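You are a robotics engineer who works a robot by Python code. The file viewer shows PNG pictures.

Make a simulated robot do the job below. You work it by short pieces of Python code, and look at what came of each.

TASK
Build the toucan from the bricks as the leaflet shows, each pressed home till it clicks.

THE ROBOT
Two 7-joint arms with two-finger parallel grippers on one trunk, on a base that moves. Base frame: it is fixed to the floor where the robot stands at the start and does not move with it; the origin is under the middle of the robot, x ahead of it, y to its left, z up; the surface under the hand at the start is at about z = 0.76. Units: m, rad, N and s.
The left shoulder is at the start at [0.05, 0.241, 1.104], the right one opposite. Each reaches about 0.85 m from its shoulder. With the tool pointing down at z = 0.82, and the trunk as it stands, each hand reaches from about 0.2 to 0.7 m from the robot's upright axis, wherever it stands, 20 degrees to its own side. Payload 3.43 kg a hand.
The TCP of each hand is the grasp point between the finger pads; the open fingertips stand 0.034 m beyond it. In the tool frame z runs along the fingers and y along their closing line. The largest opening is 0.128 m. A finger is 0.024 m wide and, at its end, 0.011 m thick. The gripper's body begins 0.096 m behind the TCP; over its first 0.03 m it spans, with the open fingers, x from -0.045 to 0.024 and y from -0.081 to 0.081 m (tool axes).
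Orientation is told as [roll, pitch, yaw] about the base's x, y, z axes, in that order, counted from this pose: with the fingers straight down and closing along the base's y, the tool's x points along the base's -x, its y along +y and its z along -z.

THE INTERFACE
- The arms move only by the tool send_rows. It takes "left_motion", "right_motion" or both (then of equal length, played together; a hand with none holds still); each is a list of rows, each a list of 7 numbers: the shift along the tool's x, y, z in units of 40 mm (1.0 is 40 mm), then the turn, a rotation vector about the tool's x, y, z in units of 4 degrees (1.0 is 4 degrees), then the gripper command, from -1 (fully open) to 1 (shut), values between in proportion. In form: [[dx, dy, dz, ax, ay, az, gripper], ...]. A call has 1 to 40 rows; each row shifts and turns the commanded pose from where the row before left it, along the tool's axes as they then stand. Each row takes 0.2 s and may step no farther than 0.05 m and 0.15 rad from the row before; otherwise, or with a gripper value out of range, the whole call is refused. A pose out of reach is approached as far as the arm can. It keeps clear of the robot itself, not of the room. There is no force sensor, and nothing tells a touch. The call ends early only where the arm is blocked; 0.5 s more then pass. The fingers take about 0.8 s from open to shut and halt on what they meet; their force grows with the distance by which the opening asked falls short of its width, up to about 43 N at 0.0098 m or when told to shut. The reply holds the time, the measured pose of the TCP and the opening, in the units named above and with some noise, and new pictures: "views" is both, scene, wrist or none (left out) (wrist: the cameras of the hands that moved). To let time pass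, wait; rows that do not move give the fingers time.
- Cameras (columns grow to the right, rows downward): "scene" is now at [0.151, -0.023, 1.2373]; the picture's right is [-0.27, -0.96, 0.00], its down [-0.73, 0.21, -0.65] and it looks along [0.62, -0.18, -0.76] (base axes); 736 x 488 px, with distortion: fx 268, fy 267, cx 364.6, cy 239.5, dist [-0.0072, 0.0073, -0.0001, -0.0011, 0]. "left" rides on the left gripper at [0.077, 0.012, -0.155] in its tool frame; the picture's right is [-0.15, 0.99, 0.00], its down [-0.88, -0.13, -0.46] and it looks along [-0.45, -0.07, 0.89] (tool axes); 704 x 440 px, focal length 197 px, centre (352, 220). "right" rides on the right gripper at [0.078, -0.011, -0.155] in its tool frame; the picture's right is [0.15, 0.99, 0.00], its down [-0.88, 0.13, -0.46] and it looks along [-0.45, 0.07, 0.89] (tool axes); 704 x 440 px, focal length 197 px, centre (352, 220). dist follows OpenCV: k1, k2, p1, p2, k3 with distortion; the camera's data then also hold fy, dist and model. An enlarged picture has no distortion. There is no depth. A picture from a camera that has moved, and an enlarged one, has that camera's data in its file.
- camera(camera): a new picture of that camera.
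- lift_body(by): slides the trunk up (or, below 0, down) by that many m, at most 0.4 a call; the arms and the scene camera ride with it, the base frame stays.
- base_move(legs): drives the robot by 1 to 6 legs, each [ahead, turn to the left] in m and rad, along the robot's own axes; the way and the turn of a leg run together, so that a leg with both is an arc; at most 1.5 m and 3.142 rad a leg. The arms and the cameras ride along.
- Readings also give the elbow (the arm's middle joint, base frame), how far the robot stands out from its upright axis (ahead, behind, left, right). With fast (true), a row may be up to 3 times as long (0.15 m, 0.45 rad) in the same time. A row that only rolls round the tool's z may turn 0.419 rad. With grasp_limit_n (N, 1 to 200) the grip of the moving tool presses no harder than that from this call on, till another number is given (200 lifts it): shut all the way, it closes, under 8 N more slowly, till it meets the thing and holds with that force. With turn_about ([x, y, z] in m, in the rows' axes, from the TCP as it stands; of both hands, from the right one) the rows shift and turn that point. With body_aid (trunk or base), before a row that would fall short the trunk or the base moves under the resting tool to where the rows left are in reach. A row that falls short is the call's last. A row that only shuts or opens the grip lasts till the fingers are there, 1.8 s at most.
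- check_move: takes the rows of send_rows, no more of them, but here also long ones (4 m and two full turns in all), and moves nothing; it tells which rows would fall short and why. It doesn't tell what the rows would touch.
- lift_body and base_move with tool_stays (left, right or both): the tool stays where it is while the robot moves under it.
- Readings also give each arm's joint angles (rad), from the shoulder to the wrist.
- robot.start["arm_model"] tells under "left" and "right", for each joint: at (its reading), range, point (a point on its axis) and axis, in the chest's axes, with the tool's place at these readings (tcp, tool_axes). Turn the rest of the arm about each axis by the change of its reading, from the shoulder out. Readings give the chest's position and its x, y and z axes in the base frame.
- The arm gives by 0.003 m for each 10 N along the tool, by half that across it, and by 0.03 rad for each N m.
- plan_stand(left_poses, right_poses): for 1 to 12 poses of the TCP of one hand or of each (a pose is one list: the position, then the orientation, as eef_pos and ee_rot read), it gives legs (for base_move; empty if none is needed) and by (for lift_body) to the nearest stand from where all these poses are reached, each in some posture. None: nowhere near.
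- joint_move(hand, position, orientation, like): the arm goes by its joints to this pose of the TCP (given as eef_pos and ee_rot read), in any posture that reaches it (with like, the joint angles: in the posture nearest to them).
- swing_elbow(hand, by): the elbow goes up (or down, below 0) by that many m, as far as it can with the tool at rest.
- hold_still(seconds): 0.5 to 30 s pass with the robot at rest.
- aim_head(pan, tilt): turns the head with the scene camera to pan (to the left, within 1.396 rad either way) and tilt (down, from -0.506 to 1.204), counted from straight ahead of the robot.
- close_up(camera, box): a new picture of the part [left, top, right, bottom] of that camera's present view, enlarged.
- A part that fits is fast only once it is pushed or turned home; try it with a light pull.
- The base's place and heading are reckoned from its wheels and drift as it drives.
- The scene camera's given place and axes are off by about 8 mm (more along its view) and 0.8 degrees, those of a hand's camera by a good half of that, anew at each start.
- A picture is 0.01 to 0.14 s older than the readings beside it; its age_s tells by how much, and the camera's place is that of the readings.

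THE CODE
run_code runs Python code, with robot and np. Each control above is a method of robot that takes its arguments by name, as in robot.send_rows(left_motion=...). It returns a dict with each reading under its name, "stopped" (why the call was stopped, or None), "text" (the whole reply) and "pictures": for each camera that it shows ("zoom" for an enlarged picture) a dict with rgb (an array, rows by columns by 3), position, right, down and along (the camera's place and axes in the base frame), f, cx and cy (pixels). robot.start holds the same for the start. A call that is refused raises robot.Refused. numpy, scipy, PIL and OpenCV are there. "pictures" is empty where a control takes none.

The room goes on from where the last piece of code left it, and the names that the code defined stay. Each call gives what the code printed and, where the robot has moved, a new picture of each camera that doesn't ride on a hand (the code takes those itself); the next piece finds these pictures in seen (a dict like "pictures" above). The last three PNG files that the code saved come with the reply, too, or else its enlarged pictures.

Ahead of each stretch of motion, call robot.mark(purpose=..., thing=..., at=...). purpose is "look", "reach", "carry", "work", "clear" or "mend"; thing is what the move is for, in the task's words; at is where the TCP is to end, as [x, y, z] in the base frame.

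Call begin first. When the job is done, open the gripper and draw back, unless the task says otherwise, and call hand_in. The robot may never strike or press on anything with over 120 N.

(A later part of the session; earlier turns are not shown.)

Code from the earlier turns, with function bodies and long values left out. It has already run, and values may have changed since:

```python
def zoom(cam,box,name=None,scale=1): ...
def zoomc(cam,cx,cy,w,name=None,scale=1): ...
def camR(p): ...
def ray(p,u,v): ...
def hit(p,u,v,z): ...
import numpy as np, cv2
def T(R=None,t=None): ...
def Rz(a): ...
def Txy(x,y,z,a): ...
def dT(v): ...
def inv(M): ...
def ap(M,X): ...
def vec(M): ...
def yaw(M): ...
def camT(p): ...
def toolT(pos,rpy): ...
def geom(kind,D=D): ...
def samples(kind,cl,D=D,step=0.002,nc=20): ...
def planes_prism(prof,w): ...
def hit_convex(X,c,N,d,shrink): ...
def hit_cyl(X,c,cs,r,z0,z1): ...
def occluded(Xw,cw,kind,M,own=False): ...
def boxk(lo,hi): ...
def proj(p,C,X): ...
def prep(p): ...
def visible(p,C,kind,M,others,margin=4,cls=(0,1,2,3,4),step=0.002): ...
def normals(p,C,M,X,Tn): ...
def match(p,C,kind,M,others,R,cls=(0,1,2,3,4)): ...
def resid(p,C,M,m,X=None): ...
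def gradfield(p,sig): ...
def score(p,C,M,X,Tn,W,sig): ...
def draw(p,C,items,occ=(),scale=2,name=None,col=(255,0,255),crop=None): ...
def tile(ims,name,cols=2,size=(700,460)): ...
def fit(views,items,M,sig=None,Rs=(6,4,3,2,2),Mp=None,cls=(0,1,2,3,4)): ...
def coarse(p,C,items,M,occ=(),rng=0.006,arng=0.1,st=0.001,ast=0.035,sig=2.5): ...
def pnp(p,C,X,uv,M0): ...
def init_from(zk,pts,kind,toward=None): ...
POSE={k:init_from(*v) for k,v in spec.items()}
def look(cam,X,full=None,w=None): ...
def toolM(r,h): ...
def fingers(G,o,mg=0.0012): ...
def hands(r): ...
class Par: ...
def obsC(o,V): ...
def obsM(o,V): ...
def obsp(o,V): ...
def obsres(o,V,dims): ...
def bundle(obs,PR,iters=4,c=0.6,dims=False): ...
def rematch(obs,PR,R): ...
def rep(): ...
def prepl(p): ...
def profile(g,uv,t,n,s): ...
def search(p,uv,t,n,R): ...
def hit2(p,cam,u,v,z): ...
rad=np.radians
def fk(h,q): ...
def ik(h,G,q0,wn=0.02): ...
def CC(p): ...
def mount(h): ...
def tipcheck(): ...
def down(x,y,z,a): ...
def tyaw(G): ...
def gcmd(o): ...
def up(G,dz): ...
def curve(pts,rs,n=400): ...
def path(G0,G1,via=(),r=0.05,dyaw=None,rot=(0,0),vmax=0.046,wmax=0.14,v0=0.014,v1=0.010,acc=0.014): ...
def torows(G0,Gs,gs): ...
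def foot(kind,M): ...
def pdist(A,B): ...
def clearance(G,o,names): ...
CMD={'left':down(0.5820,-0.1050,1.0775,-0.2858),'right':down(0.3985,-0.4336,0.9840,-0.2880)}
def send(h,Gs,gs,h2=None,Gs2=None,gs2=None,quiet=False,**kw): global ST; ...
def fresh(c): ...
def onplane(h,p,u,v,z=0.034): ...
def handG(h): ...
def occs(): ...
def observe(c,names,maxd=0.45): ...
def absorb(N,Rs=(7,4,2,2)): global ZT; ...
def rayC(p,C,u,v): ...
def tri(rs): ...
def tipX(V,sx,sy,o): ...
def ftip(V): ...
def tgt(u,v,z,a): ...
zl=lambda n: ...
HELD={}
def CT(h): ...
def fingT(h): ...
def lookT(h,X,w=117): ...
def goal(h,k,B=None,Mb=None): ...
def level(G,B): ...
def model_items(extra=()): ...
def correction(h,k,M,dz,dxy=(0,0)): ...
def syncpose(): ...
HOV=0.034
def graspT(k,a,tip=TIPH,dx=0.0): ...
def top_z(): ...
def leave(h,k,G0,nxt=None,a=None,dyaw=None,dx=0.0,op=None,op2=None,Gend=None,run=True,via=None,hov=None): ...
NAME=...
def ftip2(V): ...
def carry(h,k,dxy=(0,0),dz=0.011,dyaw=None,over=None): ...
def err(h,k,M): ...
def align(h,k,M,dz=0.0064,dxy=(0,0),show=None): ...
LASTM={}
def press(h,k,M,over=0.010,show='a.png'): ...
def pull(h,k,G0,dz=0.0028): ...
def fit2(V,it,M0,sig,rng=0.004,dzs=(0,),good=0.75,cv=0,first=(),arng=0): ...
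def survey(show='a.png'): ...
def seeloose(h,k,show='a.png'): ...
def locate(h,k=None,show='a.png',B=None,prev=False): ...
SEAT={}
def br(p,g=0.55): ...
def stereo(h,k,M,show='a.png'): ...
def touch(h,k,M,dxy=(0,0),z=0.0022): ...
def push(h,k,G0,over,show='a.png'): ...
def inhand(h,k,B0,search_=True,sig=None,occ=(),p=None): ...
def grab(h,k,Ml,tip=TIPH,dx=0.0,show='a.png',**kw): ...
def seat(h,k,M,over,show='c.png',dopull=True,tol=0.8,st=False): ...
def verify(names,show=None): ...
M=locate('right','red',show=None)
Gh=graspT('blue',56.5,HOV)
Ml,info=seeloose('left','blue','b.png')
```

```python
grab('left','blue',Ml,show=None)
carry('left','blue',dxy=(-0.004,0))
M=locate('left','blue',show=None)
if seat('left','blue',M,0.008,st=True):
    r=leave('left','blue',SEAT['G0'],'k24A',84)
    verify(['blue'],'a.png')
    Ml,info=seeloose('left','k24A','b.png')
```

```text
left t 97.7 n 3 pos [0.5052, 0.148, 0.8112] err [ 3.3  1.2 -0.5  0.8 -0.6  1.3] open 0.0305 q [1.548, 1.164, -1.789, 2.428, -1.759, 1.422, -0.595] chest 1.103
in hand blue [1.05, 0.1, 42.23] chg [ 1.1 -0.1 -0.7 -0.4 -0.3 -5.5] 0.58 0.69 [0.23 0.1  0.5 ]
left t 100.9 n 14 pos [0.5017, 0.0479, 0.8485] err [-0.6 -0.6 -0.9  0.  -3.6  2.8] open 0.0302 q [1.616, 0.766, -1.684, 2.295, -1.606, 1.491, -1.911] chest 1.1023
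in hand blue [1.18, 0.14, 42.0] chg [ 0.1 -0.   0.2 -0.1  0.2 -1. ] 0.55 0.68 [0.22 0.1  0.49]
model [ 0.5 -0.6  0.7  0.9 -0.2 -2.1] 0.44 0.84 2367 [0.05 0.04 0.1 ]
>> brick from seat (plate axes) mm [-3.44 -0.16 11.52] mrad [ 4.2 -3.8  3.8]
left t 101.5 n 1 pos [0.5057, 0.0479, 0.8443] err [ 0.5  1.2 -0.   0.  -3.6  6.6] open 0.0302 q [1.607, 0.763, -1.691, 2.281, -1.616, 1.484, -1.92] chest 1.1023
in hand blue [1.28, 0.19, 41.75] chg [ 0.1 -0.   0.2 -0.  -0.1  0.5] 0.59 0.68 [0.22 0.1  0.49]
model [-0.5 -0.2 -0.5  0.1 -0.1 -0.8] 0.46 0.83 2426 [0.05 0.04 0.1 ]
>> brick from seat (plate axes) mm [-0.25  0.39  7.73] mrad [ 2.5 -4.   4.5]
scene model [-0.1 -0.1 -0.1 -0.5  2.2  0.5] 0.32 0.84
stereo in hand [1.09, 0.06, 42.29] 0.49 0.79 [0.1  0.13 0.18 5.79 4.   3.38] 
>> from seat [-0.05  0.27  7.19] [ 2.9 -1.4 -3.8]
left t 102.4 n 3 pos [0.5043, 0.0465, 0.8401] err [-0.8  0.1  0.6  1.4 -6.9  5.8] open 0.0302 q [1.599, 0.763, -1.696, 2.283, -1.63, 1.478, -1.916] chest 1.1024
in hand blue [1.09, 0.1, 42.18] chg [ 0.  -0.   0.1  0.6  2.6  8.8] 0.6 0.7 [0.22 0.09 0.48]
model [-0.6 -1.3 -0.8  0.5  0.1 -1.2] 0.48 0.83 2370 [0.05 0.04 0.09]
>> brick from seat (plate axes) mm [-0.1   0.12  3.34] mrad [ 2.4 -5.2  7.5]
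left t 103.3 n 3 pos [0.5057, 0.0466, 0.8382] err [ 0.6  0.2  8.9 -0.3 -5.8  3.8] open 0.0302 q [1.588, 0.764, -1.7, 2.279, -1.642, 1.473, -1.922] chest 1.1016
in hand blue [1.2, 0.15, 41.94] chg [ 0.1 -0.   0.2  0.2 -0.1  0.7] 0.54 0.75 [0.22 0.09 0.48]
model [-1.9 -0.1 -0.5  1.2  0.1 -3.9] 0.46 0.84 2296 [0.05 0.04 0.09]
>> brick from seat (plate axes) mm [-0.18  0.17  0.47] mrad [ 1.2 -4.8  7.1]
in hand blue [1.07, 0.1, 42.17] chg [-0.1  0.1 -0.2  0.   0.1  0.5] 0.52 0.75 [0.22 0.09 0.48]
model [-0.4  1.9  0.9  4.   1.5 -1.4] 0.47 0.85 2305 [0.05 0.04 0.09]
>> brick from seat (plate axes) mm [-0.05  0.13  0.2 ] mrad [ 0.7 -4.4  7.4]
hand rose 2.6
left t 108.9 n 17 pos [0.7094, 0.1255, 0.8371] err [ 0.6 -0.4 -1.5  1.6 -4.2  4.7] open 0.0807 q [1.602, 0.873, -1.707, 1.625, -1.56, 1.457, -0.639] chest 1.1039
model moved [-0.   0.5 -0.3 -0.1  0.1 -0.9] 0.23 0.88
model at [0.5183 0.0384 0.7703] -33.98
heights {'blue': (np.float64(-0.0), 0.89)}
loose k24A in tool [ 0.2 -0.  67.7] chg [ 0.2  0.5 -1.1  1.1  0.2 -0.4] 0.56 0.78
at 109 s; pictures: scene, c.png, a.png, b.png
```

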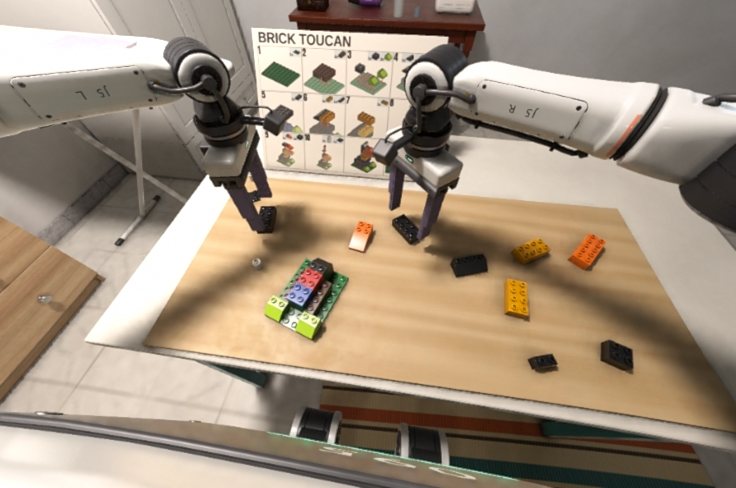

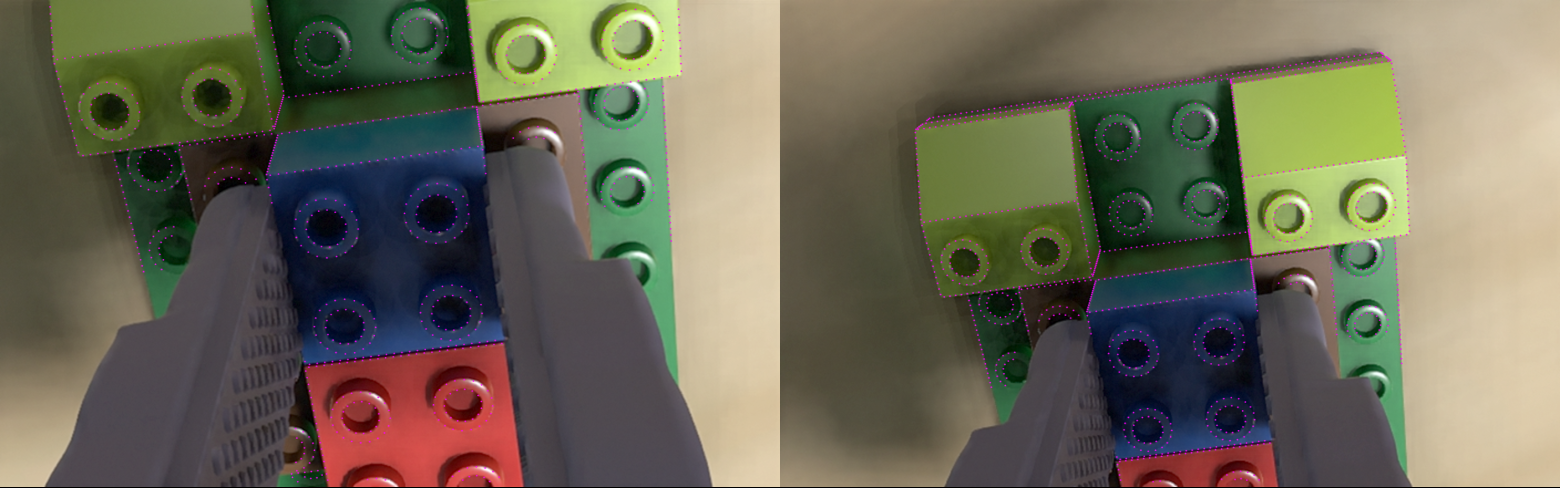

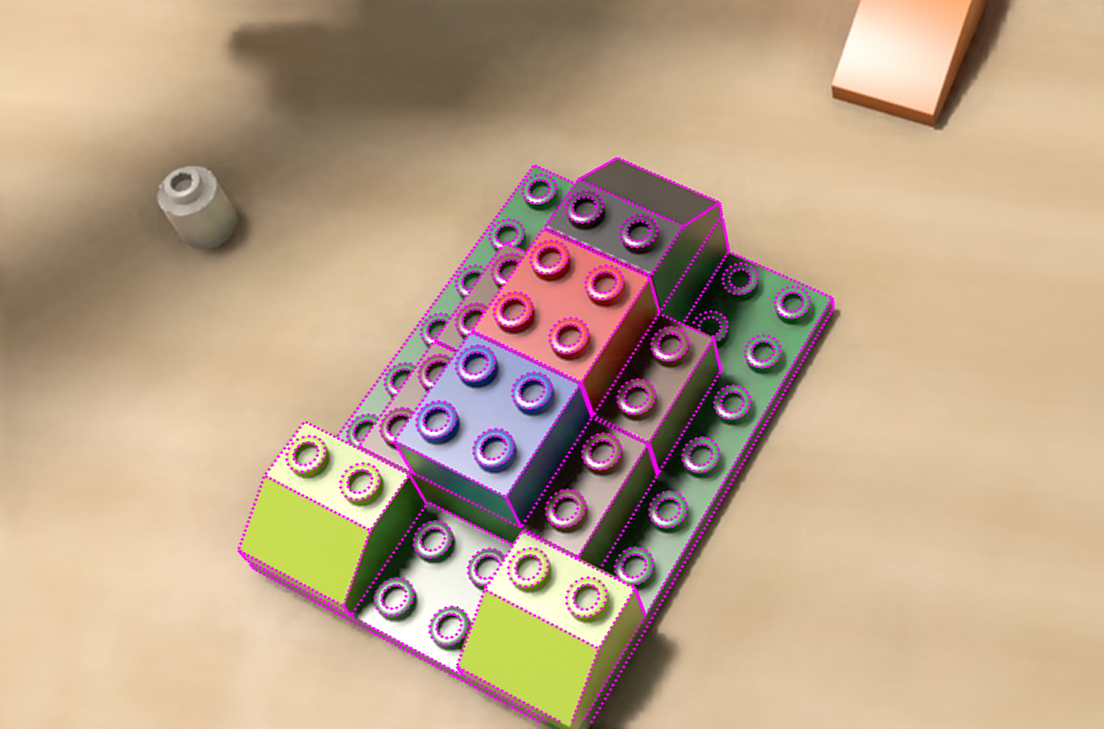

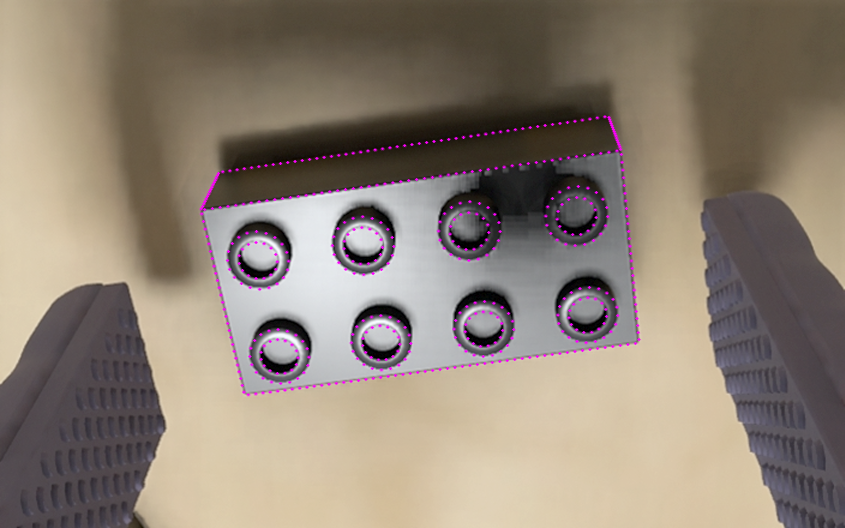

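```python
grab('left','k24A',Ml,show=None)
carry('left','k24A')
M=locate('left','k24A',show='b.png')
if seat('left','k24A',M,0.008,st=True):
    r=leave('left','k24A',SEAT['G0'],'kplate',13,hov=0.028)
    verify(['k24A'],'a.png')
```

```text
left t 110.9 n 3 pos [0.7091, 0.127, 0.8113] err [ 0.3  1.3 -1.1  1.8 -2.2  7.7] open 0.0622 q [1.555, 0.866, -1.721, 1.611, -1.59, 1.41, -0.641] chest 1.1039
in hand k24A [1.13, 0.06, 42.26] chg [ 0.1  1.1 -0.8  0.5 -0.9 -4.3] 0.53 0.73 [0.06 0.1  0.2 ]
left t 115.0 n 18 pos [0.533, 0.0303, 0.8675] err [ 0.5  1.5 -1.2 -1.9  2.5  0.8] open 0.0622 q [1.653, 0.719, -1.651, 2.161, -1.534, 1.513, -2.005] chest 1.1016
in hand k24A [1.07, 0.01, 42.53] chg [-0.  -0.1 -0.3  1.3  0.9 -1.8] 0.41 0.75 [0.06 0.09 0.18]
model [-0.3  0.8 -0.9  1.1  1.  -0.4] 0.45 0.83 2969 [0.04 0.03 0.11]
>> brick from seat (plate axes) mm [-0.15  0.72 10.96] mrad [-3.2  2.4  0.2]
left t 115.7 n 1 pos [0.5335, 0.0291, 0.8647] err [ 1.3  1.   0.6 -2.2  0.3  2.1] open 0.0622 q [1.642, 0.717, -1.658, 2.157, -1.546, 1.506, -2.005] chest 1.1016
in hand k24A [1.07, 0.01, 42.52] chg [ 0.   0.   0.  -0.1  0.1 -0.1] 0.38 0.74 [0.06 0.09 0.18]
model [ 0.1 -0.7  0.1  1.   0.6  0.5] 0.45 0.83 2946 [0.04 0.03 0.11]
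>> brick from seat (plate axes) mm [0.71 0.21 6.66] mrad [-3.6  2.5  0.7]
scene model [-0.  -0.1 -0.  -0.3  0.6  0.1] 0.31 0.83
stereo in hand [1.05, -0.01, 42.68] 0.35 0.83 [0.09 0.08 0.13 3.62 4.52 2.16] 
>> from seat [0.73 0.19 6.5 ] [-4.3  4.4  0.2]
left t 116.6 n 3 pos [0.5327, 0.0291, 0.8606] err [ 1.2  0.8  0.6 -2.2  0.3  2.3] open 0.0622 q [1.637, 0.717, -1.662, 2.159, -1.555, 1.501, -2.002] chest 1.1017
in hand k24A [1.1, 0.03, 42.41] chg [ 0.   0.   0.3 -2.7 -0.7  0.6] 0.42 0.74 [0.06 0.09 0.19]
model [ 1.1 -0.5 -0.2  0.9 -0.2  5. ] 0.44 0.84 2969 [0.04 0.03 0.1 ]
>> brick from seat (plate axes) mm [-0.16 -0.07  3.55] mrad [-3.4  0.4 -2.3]
left t 117.5 n 3 pos [0.5323, 0.0301, 0.8561] err [ 0.8  1.8  6.3 -1.4 -0.3  1.3] open 0.0622 q [1.627, 0.716, -1.665, 2.157, -1.567, 1.497, -2.004] chest 1.1014
in hand k24A [0.99, 0.0, 42.64] chg [-0.  -0.1 -0.2 -0.2 -0.1 -0.1] 0.46 0.73 [0.06 0.1  0.19]
model [-0.3  0.9  0.1  0.7  0.3  2.9] 0.42 0.84 2937 [0.04 0.03 0.09]
>> brick from seat (plate axes) mm [-0.01 -0.05 -0.16] mrad [-1.7 -2.  -2.7]
in hand k24A [1.01, -0.0, 42.6] chg [-0.   0.   0.   0.   0.  -0.1] 0.45 0.74 [0.06 0.1  0.19]
model [-0.1 -1.4  1.4 -0.1  2.7  3.1] 0.44 0.84 2977 [0.04 0.03 0.09]
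>> brick from seat (plate axes) mm [-0.04 -0.04 -0.09] mrad [-2.2 -2.  -3.2]
hand rose 3.3
left t 121.7 n 10 pos [0.7922, 0.1679, 0.8323] err [ 2.   2.3 -0.3 -3.1  4.4 -0.7] open 0.0485 q [1.585, 0.775, -1.703, 1.196, -1.513, 1.461, -2.208] chest 1.1
model moved [-0.  -0.3 -0.2 -0.2  0.   4.2] 0.24 0.87
model at [0.5181 0.0381 0.7704] -33.74
heights {'k24A': (np.float64(0.05), 0.88)}
at 122 s; pictures: scene, b.png, c.png, a.png
```

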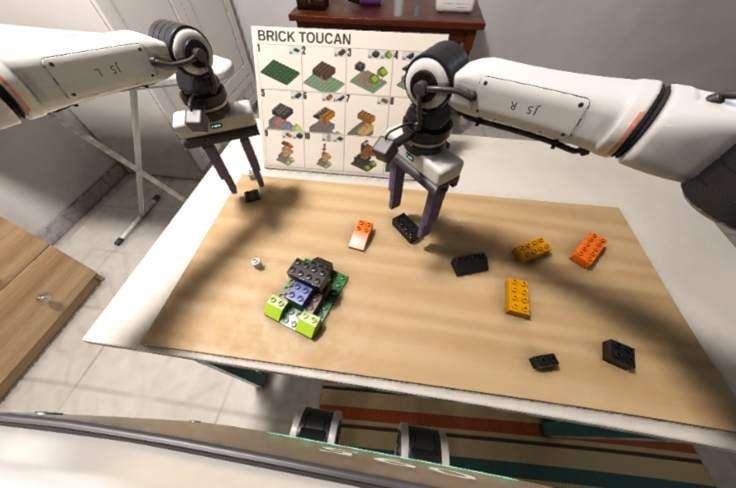

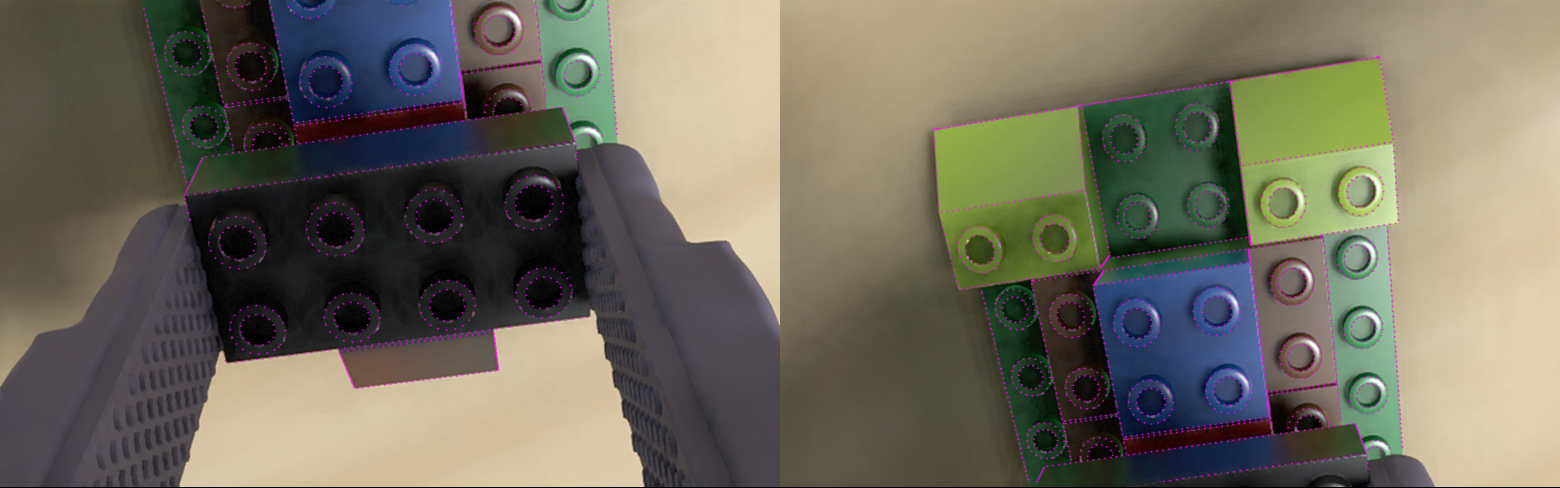

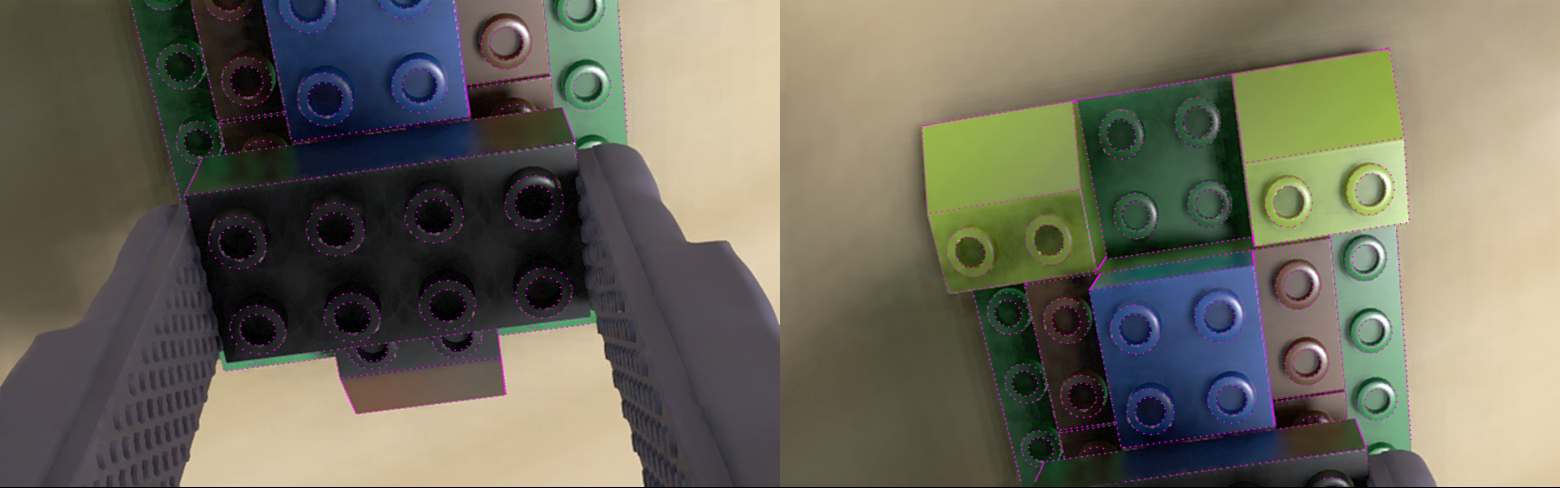

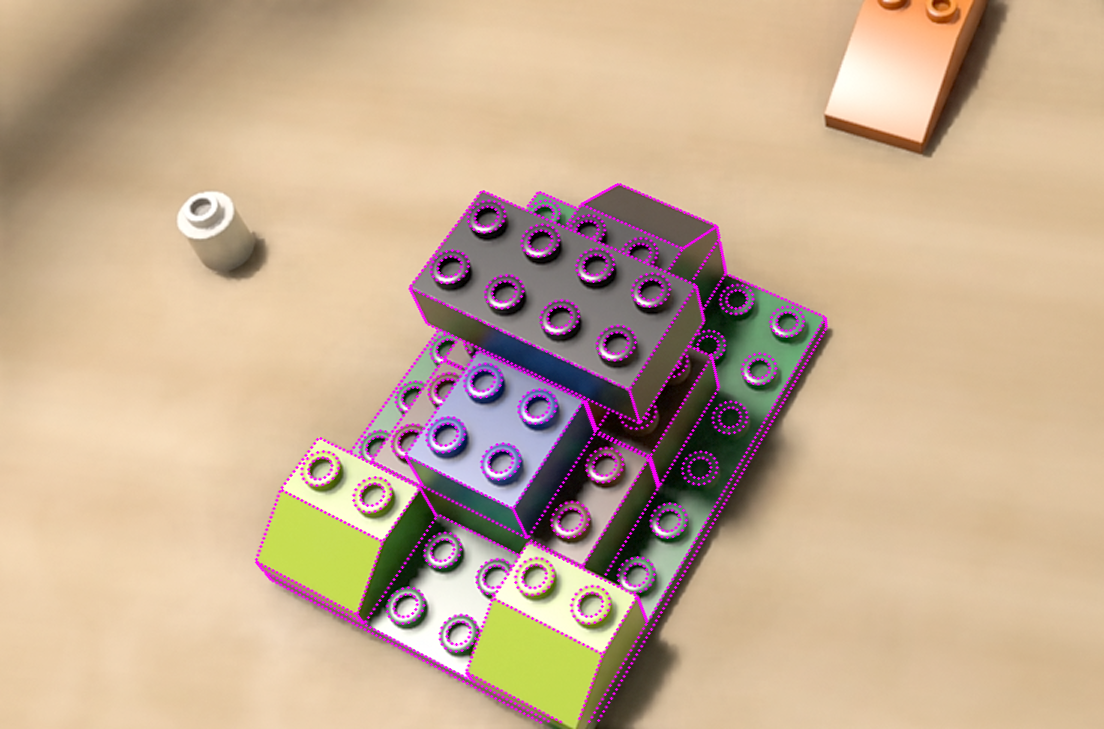

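```python
Ml,info=seeloose('right','k24B',None)
assert info['inl']>0.7
grab('right','k24B',Ml,show=None)
carry('right','k24B',dxy=(-0.004,0))
M=locate('right','k24B',show=None)
if seat('right','k24B',M,0.008,st=True):
    r=leave('right','k24B',SEAT['G0'],'ksl4',-176.3,dyaw=rad(-142))
    verify(['k24B'],'a.png')
    Ml,info=seeloose('right','ksl4','b.png')
```

```text
loose k24B in tool [-0.3 -0.4 68.3] chg [-0.7  0.2 -0.1  0.2 -0.2  0. ] 0.33 0.87
right t 123.5 n 3 pos [0.6392, -0.1728, 0.8109] err [-1.2 -2.  -0.9  0.5  3.6  2.9] open 0.0623 q [1.496, 0.192, -1.627, 1.267, -1.62, 1.485, -1.218] chest 1.0999
in hand k24B [1.77, -0.06, 41.35] chg [ 0.1 -1.8  0.2 -0.1  0.7 -8.6] 0.4 0.8 [0.06 0.08 0.16]
right t 126.0 n 10 pos [0.5044, 0.0475, 0.8677] err [ 1.4 -0.8 -0.   2.7  4.2  4.3] open 0.0623 q [1.59, -0.218, -1.574, 1.501, -1.546, 1.562, -1.131] chest 1.0999
in hand k24B [1.87, -0.08, 41.16] chg [ 0.  -0.1  0.2  0.6 -0.5 -0.2] 0.46 0.77 [0.06 0.08 0.16]
model [ 1.2  0.4 -0.8 -0.7 -1.1  0.2] 0.38 0.85 2459 [0.05 0.04 0.09]
>> brick from seat (plate axes) mm [-3.01  0.55 12.22] mrad [-0.1  4.7  1.7]
right t 126.7 n 1 pos [0.5055, 0.0466, 0.8617] err [ 0.3  0.4 -0.2 -0.   3.6  6. ] open 0.0623 q [1.581, -0.213, -1.585, 1.497, -1.555, 1.553, -1.138] chest 1.0999
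in hand k24B [1.9, -0.09, 41.08] chg [ 0.  -0.   0.1  0.2 -0.1  0.5] 0.45 0.77 [0.06 0.08 0.17]
model [ 1.   0.4  0.1  0.6 -1.  -0.3] 0.41 0.85 2432 [0.04 0.04 0.09]
>> brick from seat (plate axes) mm [-0.01 -0.18  6.27] mrad [-0.5  4.1  1.8]
scene model [-0.1 -0.1  0.1 -2.7  2.   0.4] 0.29 0.85
stereo in hand [1.83, -0.1, 41.39] 0.47 0.79 [0.1  0.09 0.16 3.69 4.51 2.  ] 
>> from seat [ 0.05 -0.2   5.96] [-1.1  7.1 -0.1]
right t 127.4 n 3 pos [0.5058, 0.0462, 0.8601] err [ 0.5 -0.2  1.7  1.6  2.5  5.9] open 0.0623 q [1.58, -0.215, -1.588, 1.501, -1.557, 1.552, -1.134] chest 1.1
in hand k24B [1.85, -0.09, 41.21] chg [-0.  -0.   0.2  2.6  0.5  1.5] 0.48 0.77 [0.06 0.08 0.17]
model [ 0.1  0.3 -0.5  0.3 -0.8  2.2] 0.41 0.86 2375 [0.04 0.05 0.09]
>> brick from seat (plate axes) mm [-0.87 -0.37  4.5 ] mrad [-0.8  4.   1. ]
NOT ENTERED?
at 127 s; pictures: scene, 712_zoom.png, 713_zoom.png, 714_zoom.png
```

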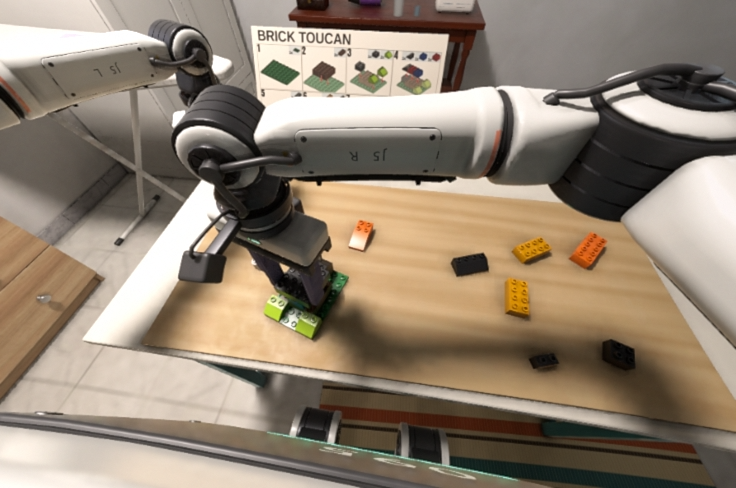

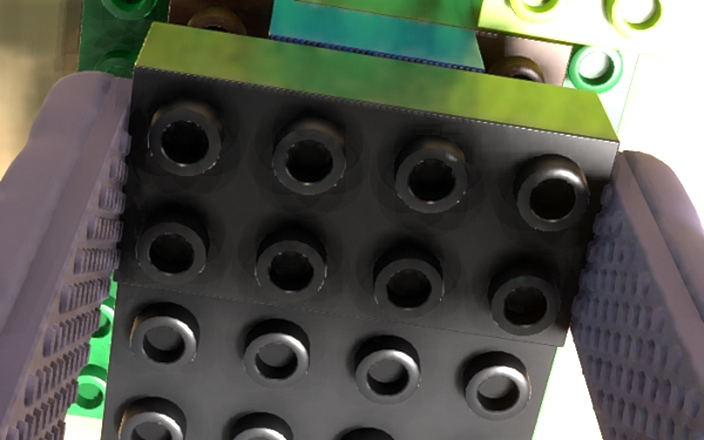

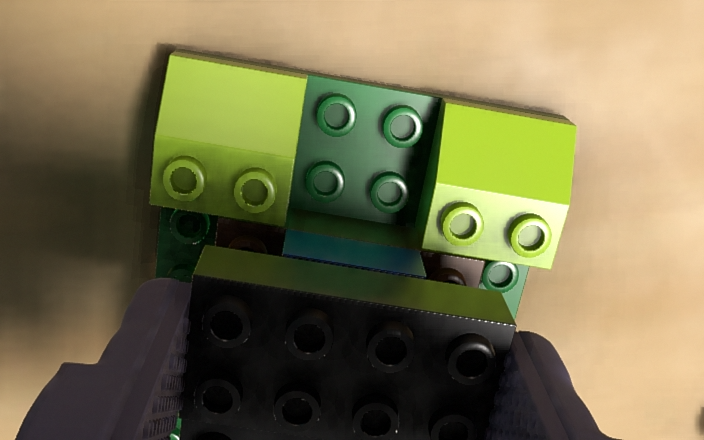

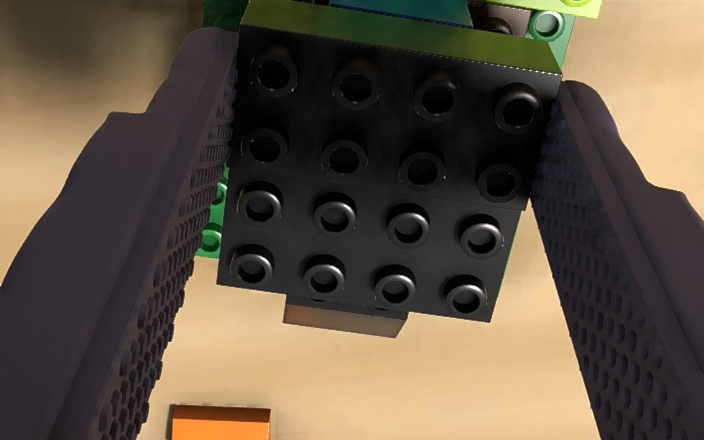

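```python
def nudge(h,k,G0,M,gain=1.0,zf=0.0047):
    e,a=err(h,k,M)
    d=POSE['base'][:3,:3]@np.array([-e[0],-e[1],0])/1000*gain
    G0=G0.copy();G0[:3,3]+=d
    robot.mark(purpose='work',thing=NAME[k],at=[float(x) for x in G0[:3,3]])
    send(h,[up(G0,zf),up(G0,zf-0.0006),up(G0,0.0022)],1.0,nocheck=True);fresh(h)
    return G0,locate(h,k,show=None,prev=True)
G0,M=nudge('right','k24B',SEAT['G0'],SEAT['M'])
```

```text
right t 128.4 n 3 pos [0.5078, 0.0471, 0.8587] err [1.6 0.9 0.3 2.7 4.2 5.9] open 0.0623 q [1.578, -0.215, -1.59, 1.494, -1.559, 1.55, -1.141] chest 1.1
in hand k24B [1.88, -0.08, 41.15] chg [-0.  -0.   0.1  0.   0.2  0.4] 0.46 0.76 [0.06 0.08 0.17]
model [ 1.   1.2 -0.3  1.4 -0.2  3.4] 0.42 0.85 2357 [0.04 0.05 0.09]
>> brick from seat (plate axes) mm [-0.18 -0.16  3.73] mrad [-0.6  4.9 -3. ]
at 128 s; pictures: scene, 719_zoom.png, 720_zoom.png, 721_zoom.png
```

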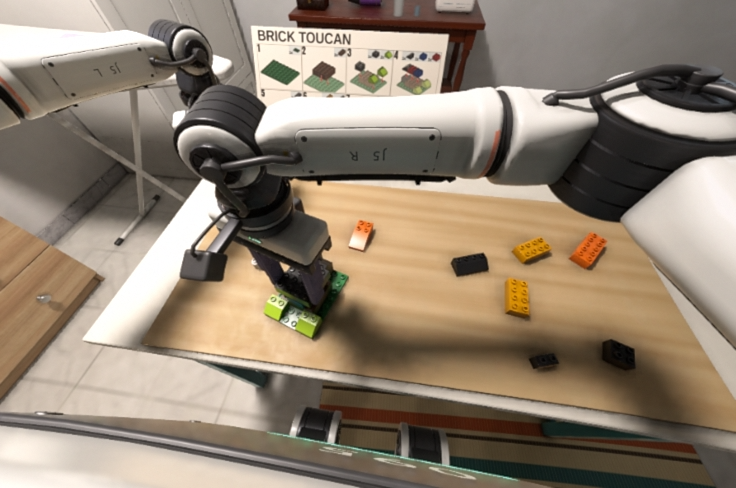

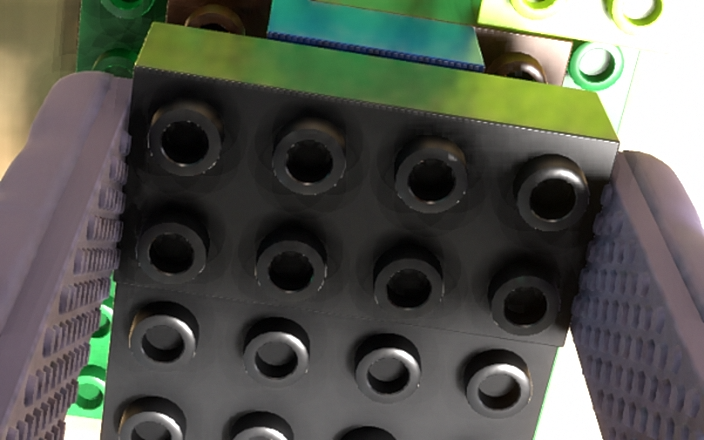

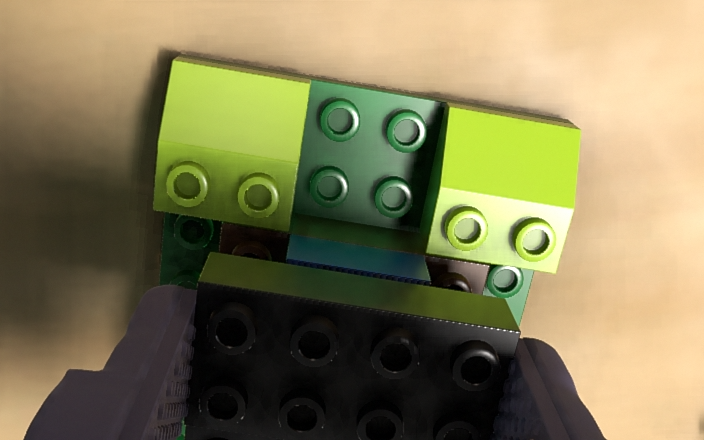

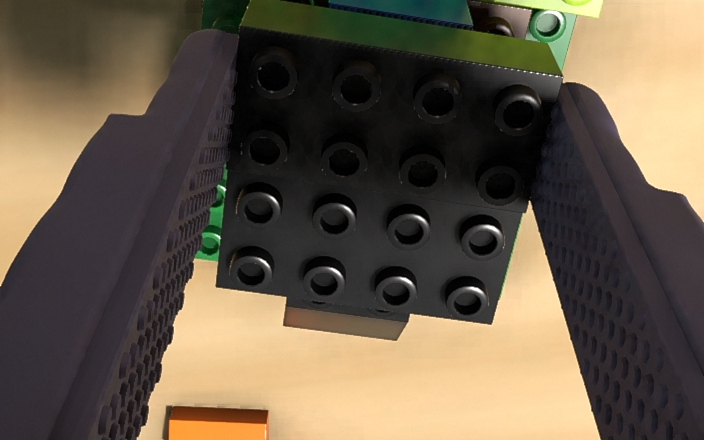

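```python
def finish(h,k,G0,over,show='c.png',dopull=True,tol=0.8):
    SEAT['G0']=G0
    M=push(h,k,G0,over,show);SEAT['M']=M;e,a=err(h,k,M)
    if LASTM['inl']<0.62 or abs(e[2]-0.2)>tol or np.hypot(*e[:2])>0.6: print('NOT HOME?');return False
    return pull(h,k,G0) if dopull else True
def seat(h,k,M,over,show='c.png',dopull=True,tol=0.8,st=True,dxy=(0,0)):
    if LASTM['inl']<0.62: print('poor fit');return False
    M=align(h,k,M);SEAT['M']=M
    if st: HELD[h]=stereo(h,k,M,None)
    e,a=err(h,k,M)
    if LASTM['inl']<0.62 or np.hypot(*e[:2])>1.6: print('poor fit or far off');return False
    G0,M=touch(h,k,M,dxy);SEAT['G0']=G0;SEAT['M']=M;e,a=err(h,k,M)
    if LASTM['inl']>0.62 and e[2]>4.1 and 0.45<np.hypot(*e[:2])<1.5:
        print('on the stud tops: nudge');G0,M=nudge(h,k,G0,M);SEAT['G0']=G0;SEAT['M']=M;e,a=err(h,k,M)
    if LASTM['inl']<0.62 or e[2]>4.15 or np.hypot(*e[:2])>0.5: print('NOT ENTERED?');return False
    return finish(h,k,G0,over,show,dopull,tol)
if finish('right','k24B',G0,0.008):
    r=leave('right','k24B',SEAT['G0'],'ksl4',-176.3,dyaw=rad(-142))
    verify(['k24B'],'a.png')
    Ml,info=seeloose('right','ksl4','b.png')
```

```text
right t 129.3 n 3 pos [0.508, 0.0469, 0.8551] err [ 1.8  0.7  6.9  1.7 -1.1  2.9] open 0.0623 q [1.573, -0.215, -1.597, 1.496, -1.567, 1.543, -1.138] chest 1.0996
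in hand k24B [1.81, -0.09, 41.21] chg [ 0.   0.1 -0.1  1.1 -0.2  0.5] 0.43 0.77 [0.06 0.08 0.16]
model [ 1.1  0.6  0.5 -0.1 -1.2  6. ] 0.39 0.86 2318 [0.04 0.05 0.09]
>> brick from seat (plate axes) mm [-0.15 -0.15  0.31] mrad [ 1.6 -0.2 -3.1]
in hand k24B [1.82, -0.08, 41.18] chg [-0.  -0.   0.   0.1 -0.   0.1] 0.45 0.77 [0.06 0.08 0.16]
model [-0.1  0.5  2.3 -0.9 -0.8  4.9] 0.38 0.87 2321 [0.04 0.05 0.09]
>> brick from seat (plate axes) mm [-0.15 -0.15  0.36] mrad [ 1.4  0.1 -3. ]
hand rose 4.1
right t 135.5 n 20 pos [0.5359, -0.2706, 0.8387] err [ 0.  -0.8  0.1 -1.2  2.9 -1.4] open 0.0802 q [1.552, 0.672, -1.625, 1.833, -1.6, 1.511, 0.812] chest 1.0999
model moved [-0.4  0.6 -0.2 -0.1  0.1  4.6] 0.28 0.87
model at [0.5182 0.0389 0.7704] -33.48
heights {'k24B': (np.float64(-0.04), 0.83)}
loose ksl4 in tool [ 1.7 -0.9 69.2] chg [-1.8 -0.6  1.   0.1 -0.3  0.8] 0.38 0.85
at 135 s; pictures: scene, c.png, a.png, b.png
```

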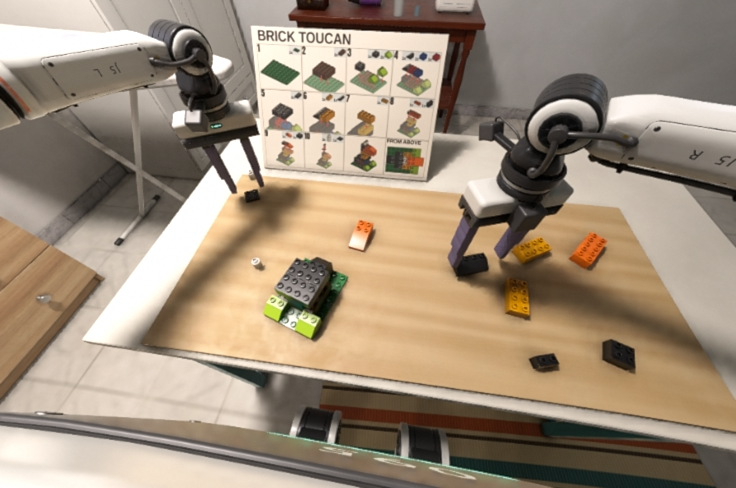

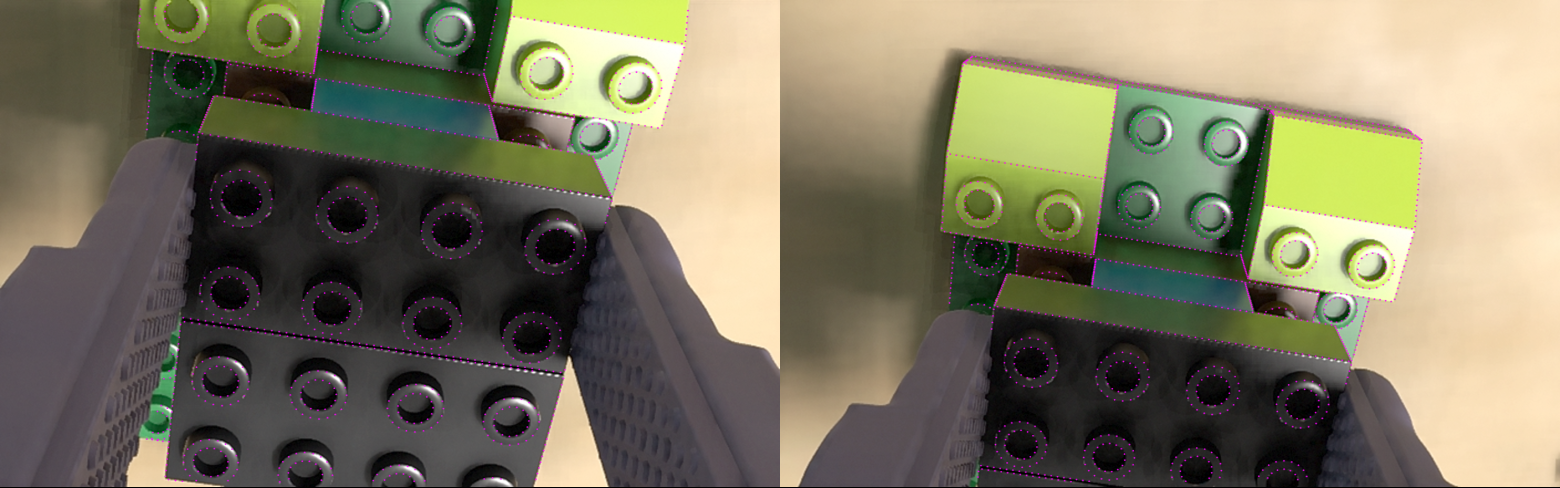

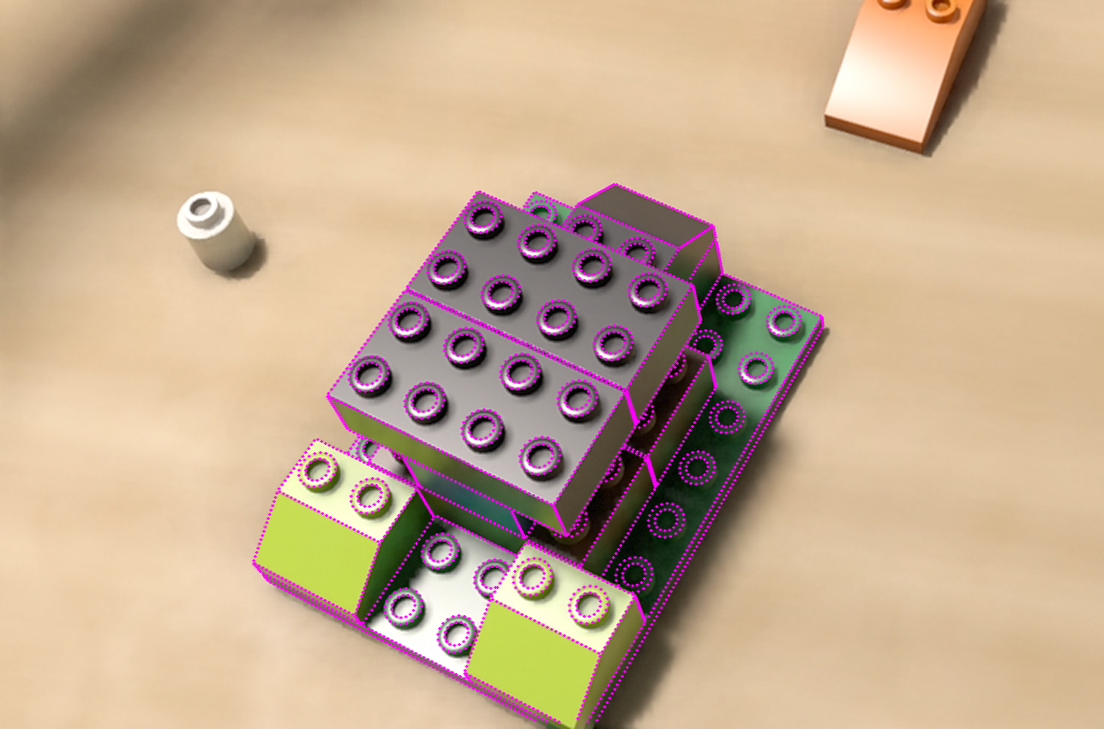

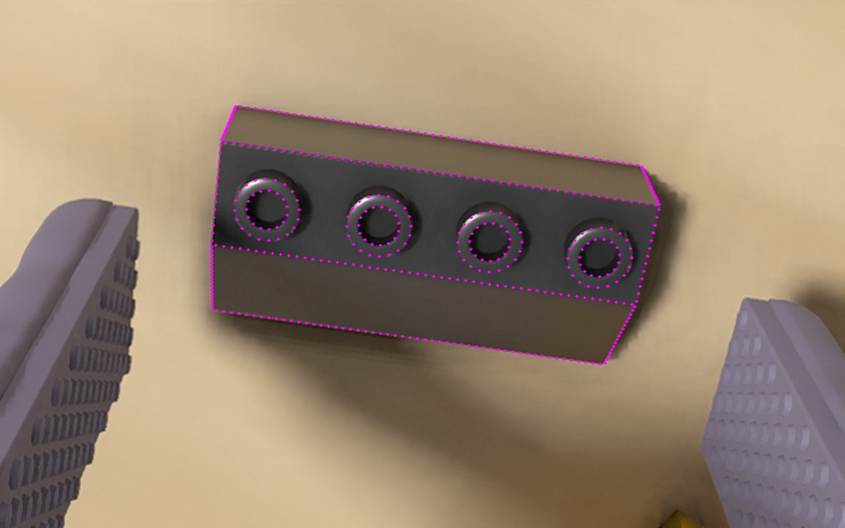

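```python
grab('right','ksl4',Ml,show=None)
carry('right','ksl4',dyaw=rad(143))
M=locate('right','ksl4',show=None)
if seat('right','ksl4',M,0.0105):
    r=leave('right','ksl4',SEAT['G0'],'yelB',-114.6)
    verify(['ksl4'],'a.png')
    Ml,info=seeloose('right','yelB','b.png')
```

```text
right t 137.3 n 3 pos [0.5367, -0.2683, 0.8105] err [-0.8  0.5 -0.4  0.9  2.1  2.1] open 0.0624 q [1.515, 0.658, -1.672, 1.812, -1.646, 1.452, 0.803] chest 1.1003
in hand ksl4 [-0.19, -0.08, 40.28] chg [ 0.2 -0.1  1.2  0.  -1.4 -3.8] 0.44 0.83 [0.09 0.07 0.21]
right t 142.1 n 21 pos [0.5298, 0.0317, 0.8872] err [-1.6  1.5  1.3  2.2 -0.3  2.5] open 0.0624 q [1.611, -0.182, -1.546, 1.447, -1.532, 1.59, -1.222] chest 1.1027
in hand ksl4 [-0.27, -0.15, 40.49] chg [ 0.1 -0.1 -0.2 -0.8  3.9 -1.9] 0.46 0.82 [0.1  0.06 0.2 ]
model [-0.8  0.4  0.6  0.4  1.   0.1] 0.46 0.82 2457 [0.04 0.04 0.12]
>> brick from seat (plate axes) mm [-0.08  0.11 12.17] mrad [ 2.5  5.6 -0.2]
right t 142.5 n 1 pos [0.5312, 0.0298, 0.8805] err [-0.2 -0.3  0.4  5.2  2.5  0.3] open 0.0624 q [1.602, -0.182, -1.557, 1.447, -1.539, 1.581, -1.222] chest 1.1027
in hand ksl4 [-0.25, -0.15, 40.44] chg [-0.  -0.   0.   0.  -0.5 -0.4] 0.43 0.81 [0.09 0.06 0.2 ]
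model [-0.7 -0.1 -1.4  1.4 -0.2 -0.9] 0.46 0.83 2345 [0.04 0.04 0.12]
>> brick from seat (plate axes) mm [ 0.22 -0.26  6.01] mrad [ 1.3  5.  -0.6]
scene model [ 0.  -0.  -0.2 -0.1  0.5 -0.2] 0.3 0.83
stereo in hand [-0.22, -0.19, 40.45] 0.31 0.88 [0.09 0.1  0.18 4.2  2.69 2.14] 
>> from seat [ 0.19 -0.29  6.01] [-0.3  6.8 -1.5]
right t 143.3 n 3 pos [0.5319, 0.0301, 0.877] err [ 0.5 -0.3  0.5  7.5  2.3 -1.2] open 0.0624 q [1.599, -0.18, -1.56, 1.449, -1.543, 1.576, -1.22] chest 1.1027
in hand ksl4 [-0.26, -0.16, 40.37] chg [ 0.   0.   0.1  1.5 -3.1  1. ] 0.45 0.82 [0.09 0.06 0.2 ]
model [-0.2 -0.7 -0.2  1.1  1.  -0.8] 0.47 0.81 2416 [0.04 0.04 0.11]
>> brick from seat (plate axes) mm [-0.1  -0.04  3.85] mrad [ 2.3  4.3 -1.6]
right t 144.2 n 3 pos [0.5303, 0.0306, 0.8762] err [-1.1  0.2 12.4  2.8 -3.  -1.2] open 0.0624 q [1.592, -0.183, -1.567, 1.445, -1.552, 1.571, -1.22] chest 1.1028
in hand ksl4 [-0.28, -0.18, 40.3] chg [ 0.  -0.   0.1  0.2 -1.4  0.1] 0.45 0.82 [0.1  0.06 0.2 ]
model [ 0.2  0.9 -0.2  0.4 -0.3  1.3] 0.47 0.8 2345 [0.04 0.04 0.11]
>> brick from seat (plate axes) mm [-0.12  0.01  0.3 ] mrad [ 2.6 -1.4 -2.6]
in hand ksl4 [-0.29, -0.16, 40.32] chg [ 0.   0.  -0.  -0.1 -0.1 -0.1] 0.47 0.81 [0.1  0.06 0.2 ]
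model [0.8 0.1 1.5 1.3 3.3 1.7] 0.48 0.8 2353 [0.04 0.04 0.11]
>> brick from seat (plate axes) mm [-0.12  0.02  0.27] mrad [ 1.8 -1.8 -2.5]
hand rose 1.3
right t 149.1 n 14 pos [0.4587, -0.3255, 0.8396] err [-1.2  0.1  1.  -1.2 -5.  -2.7] open 0.0805 q [1.541, 0.983, -1.616, 2.117, -1.623, 1.52, -0.291] chest 1.0967
model moved [-0.8 -1.  -0.1 -0.2  0.   1.4] 0.28 0.86
model at [0.5169 0.0385 0.7705] -33.39
heights {'ksl4': (np.float64(0.09), 0.83)}
loose yelB in tool [ 0.1  2.  69.6] chg [ 0.6 -0.7 -0.6  0.9  0.   1.1] 0.35 0.94
at 149 s; pictures: scene, c.png, a.png, b.png
```

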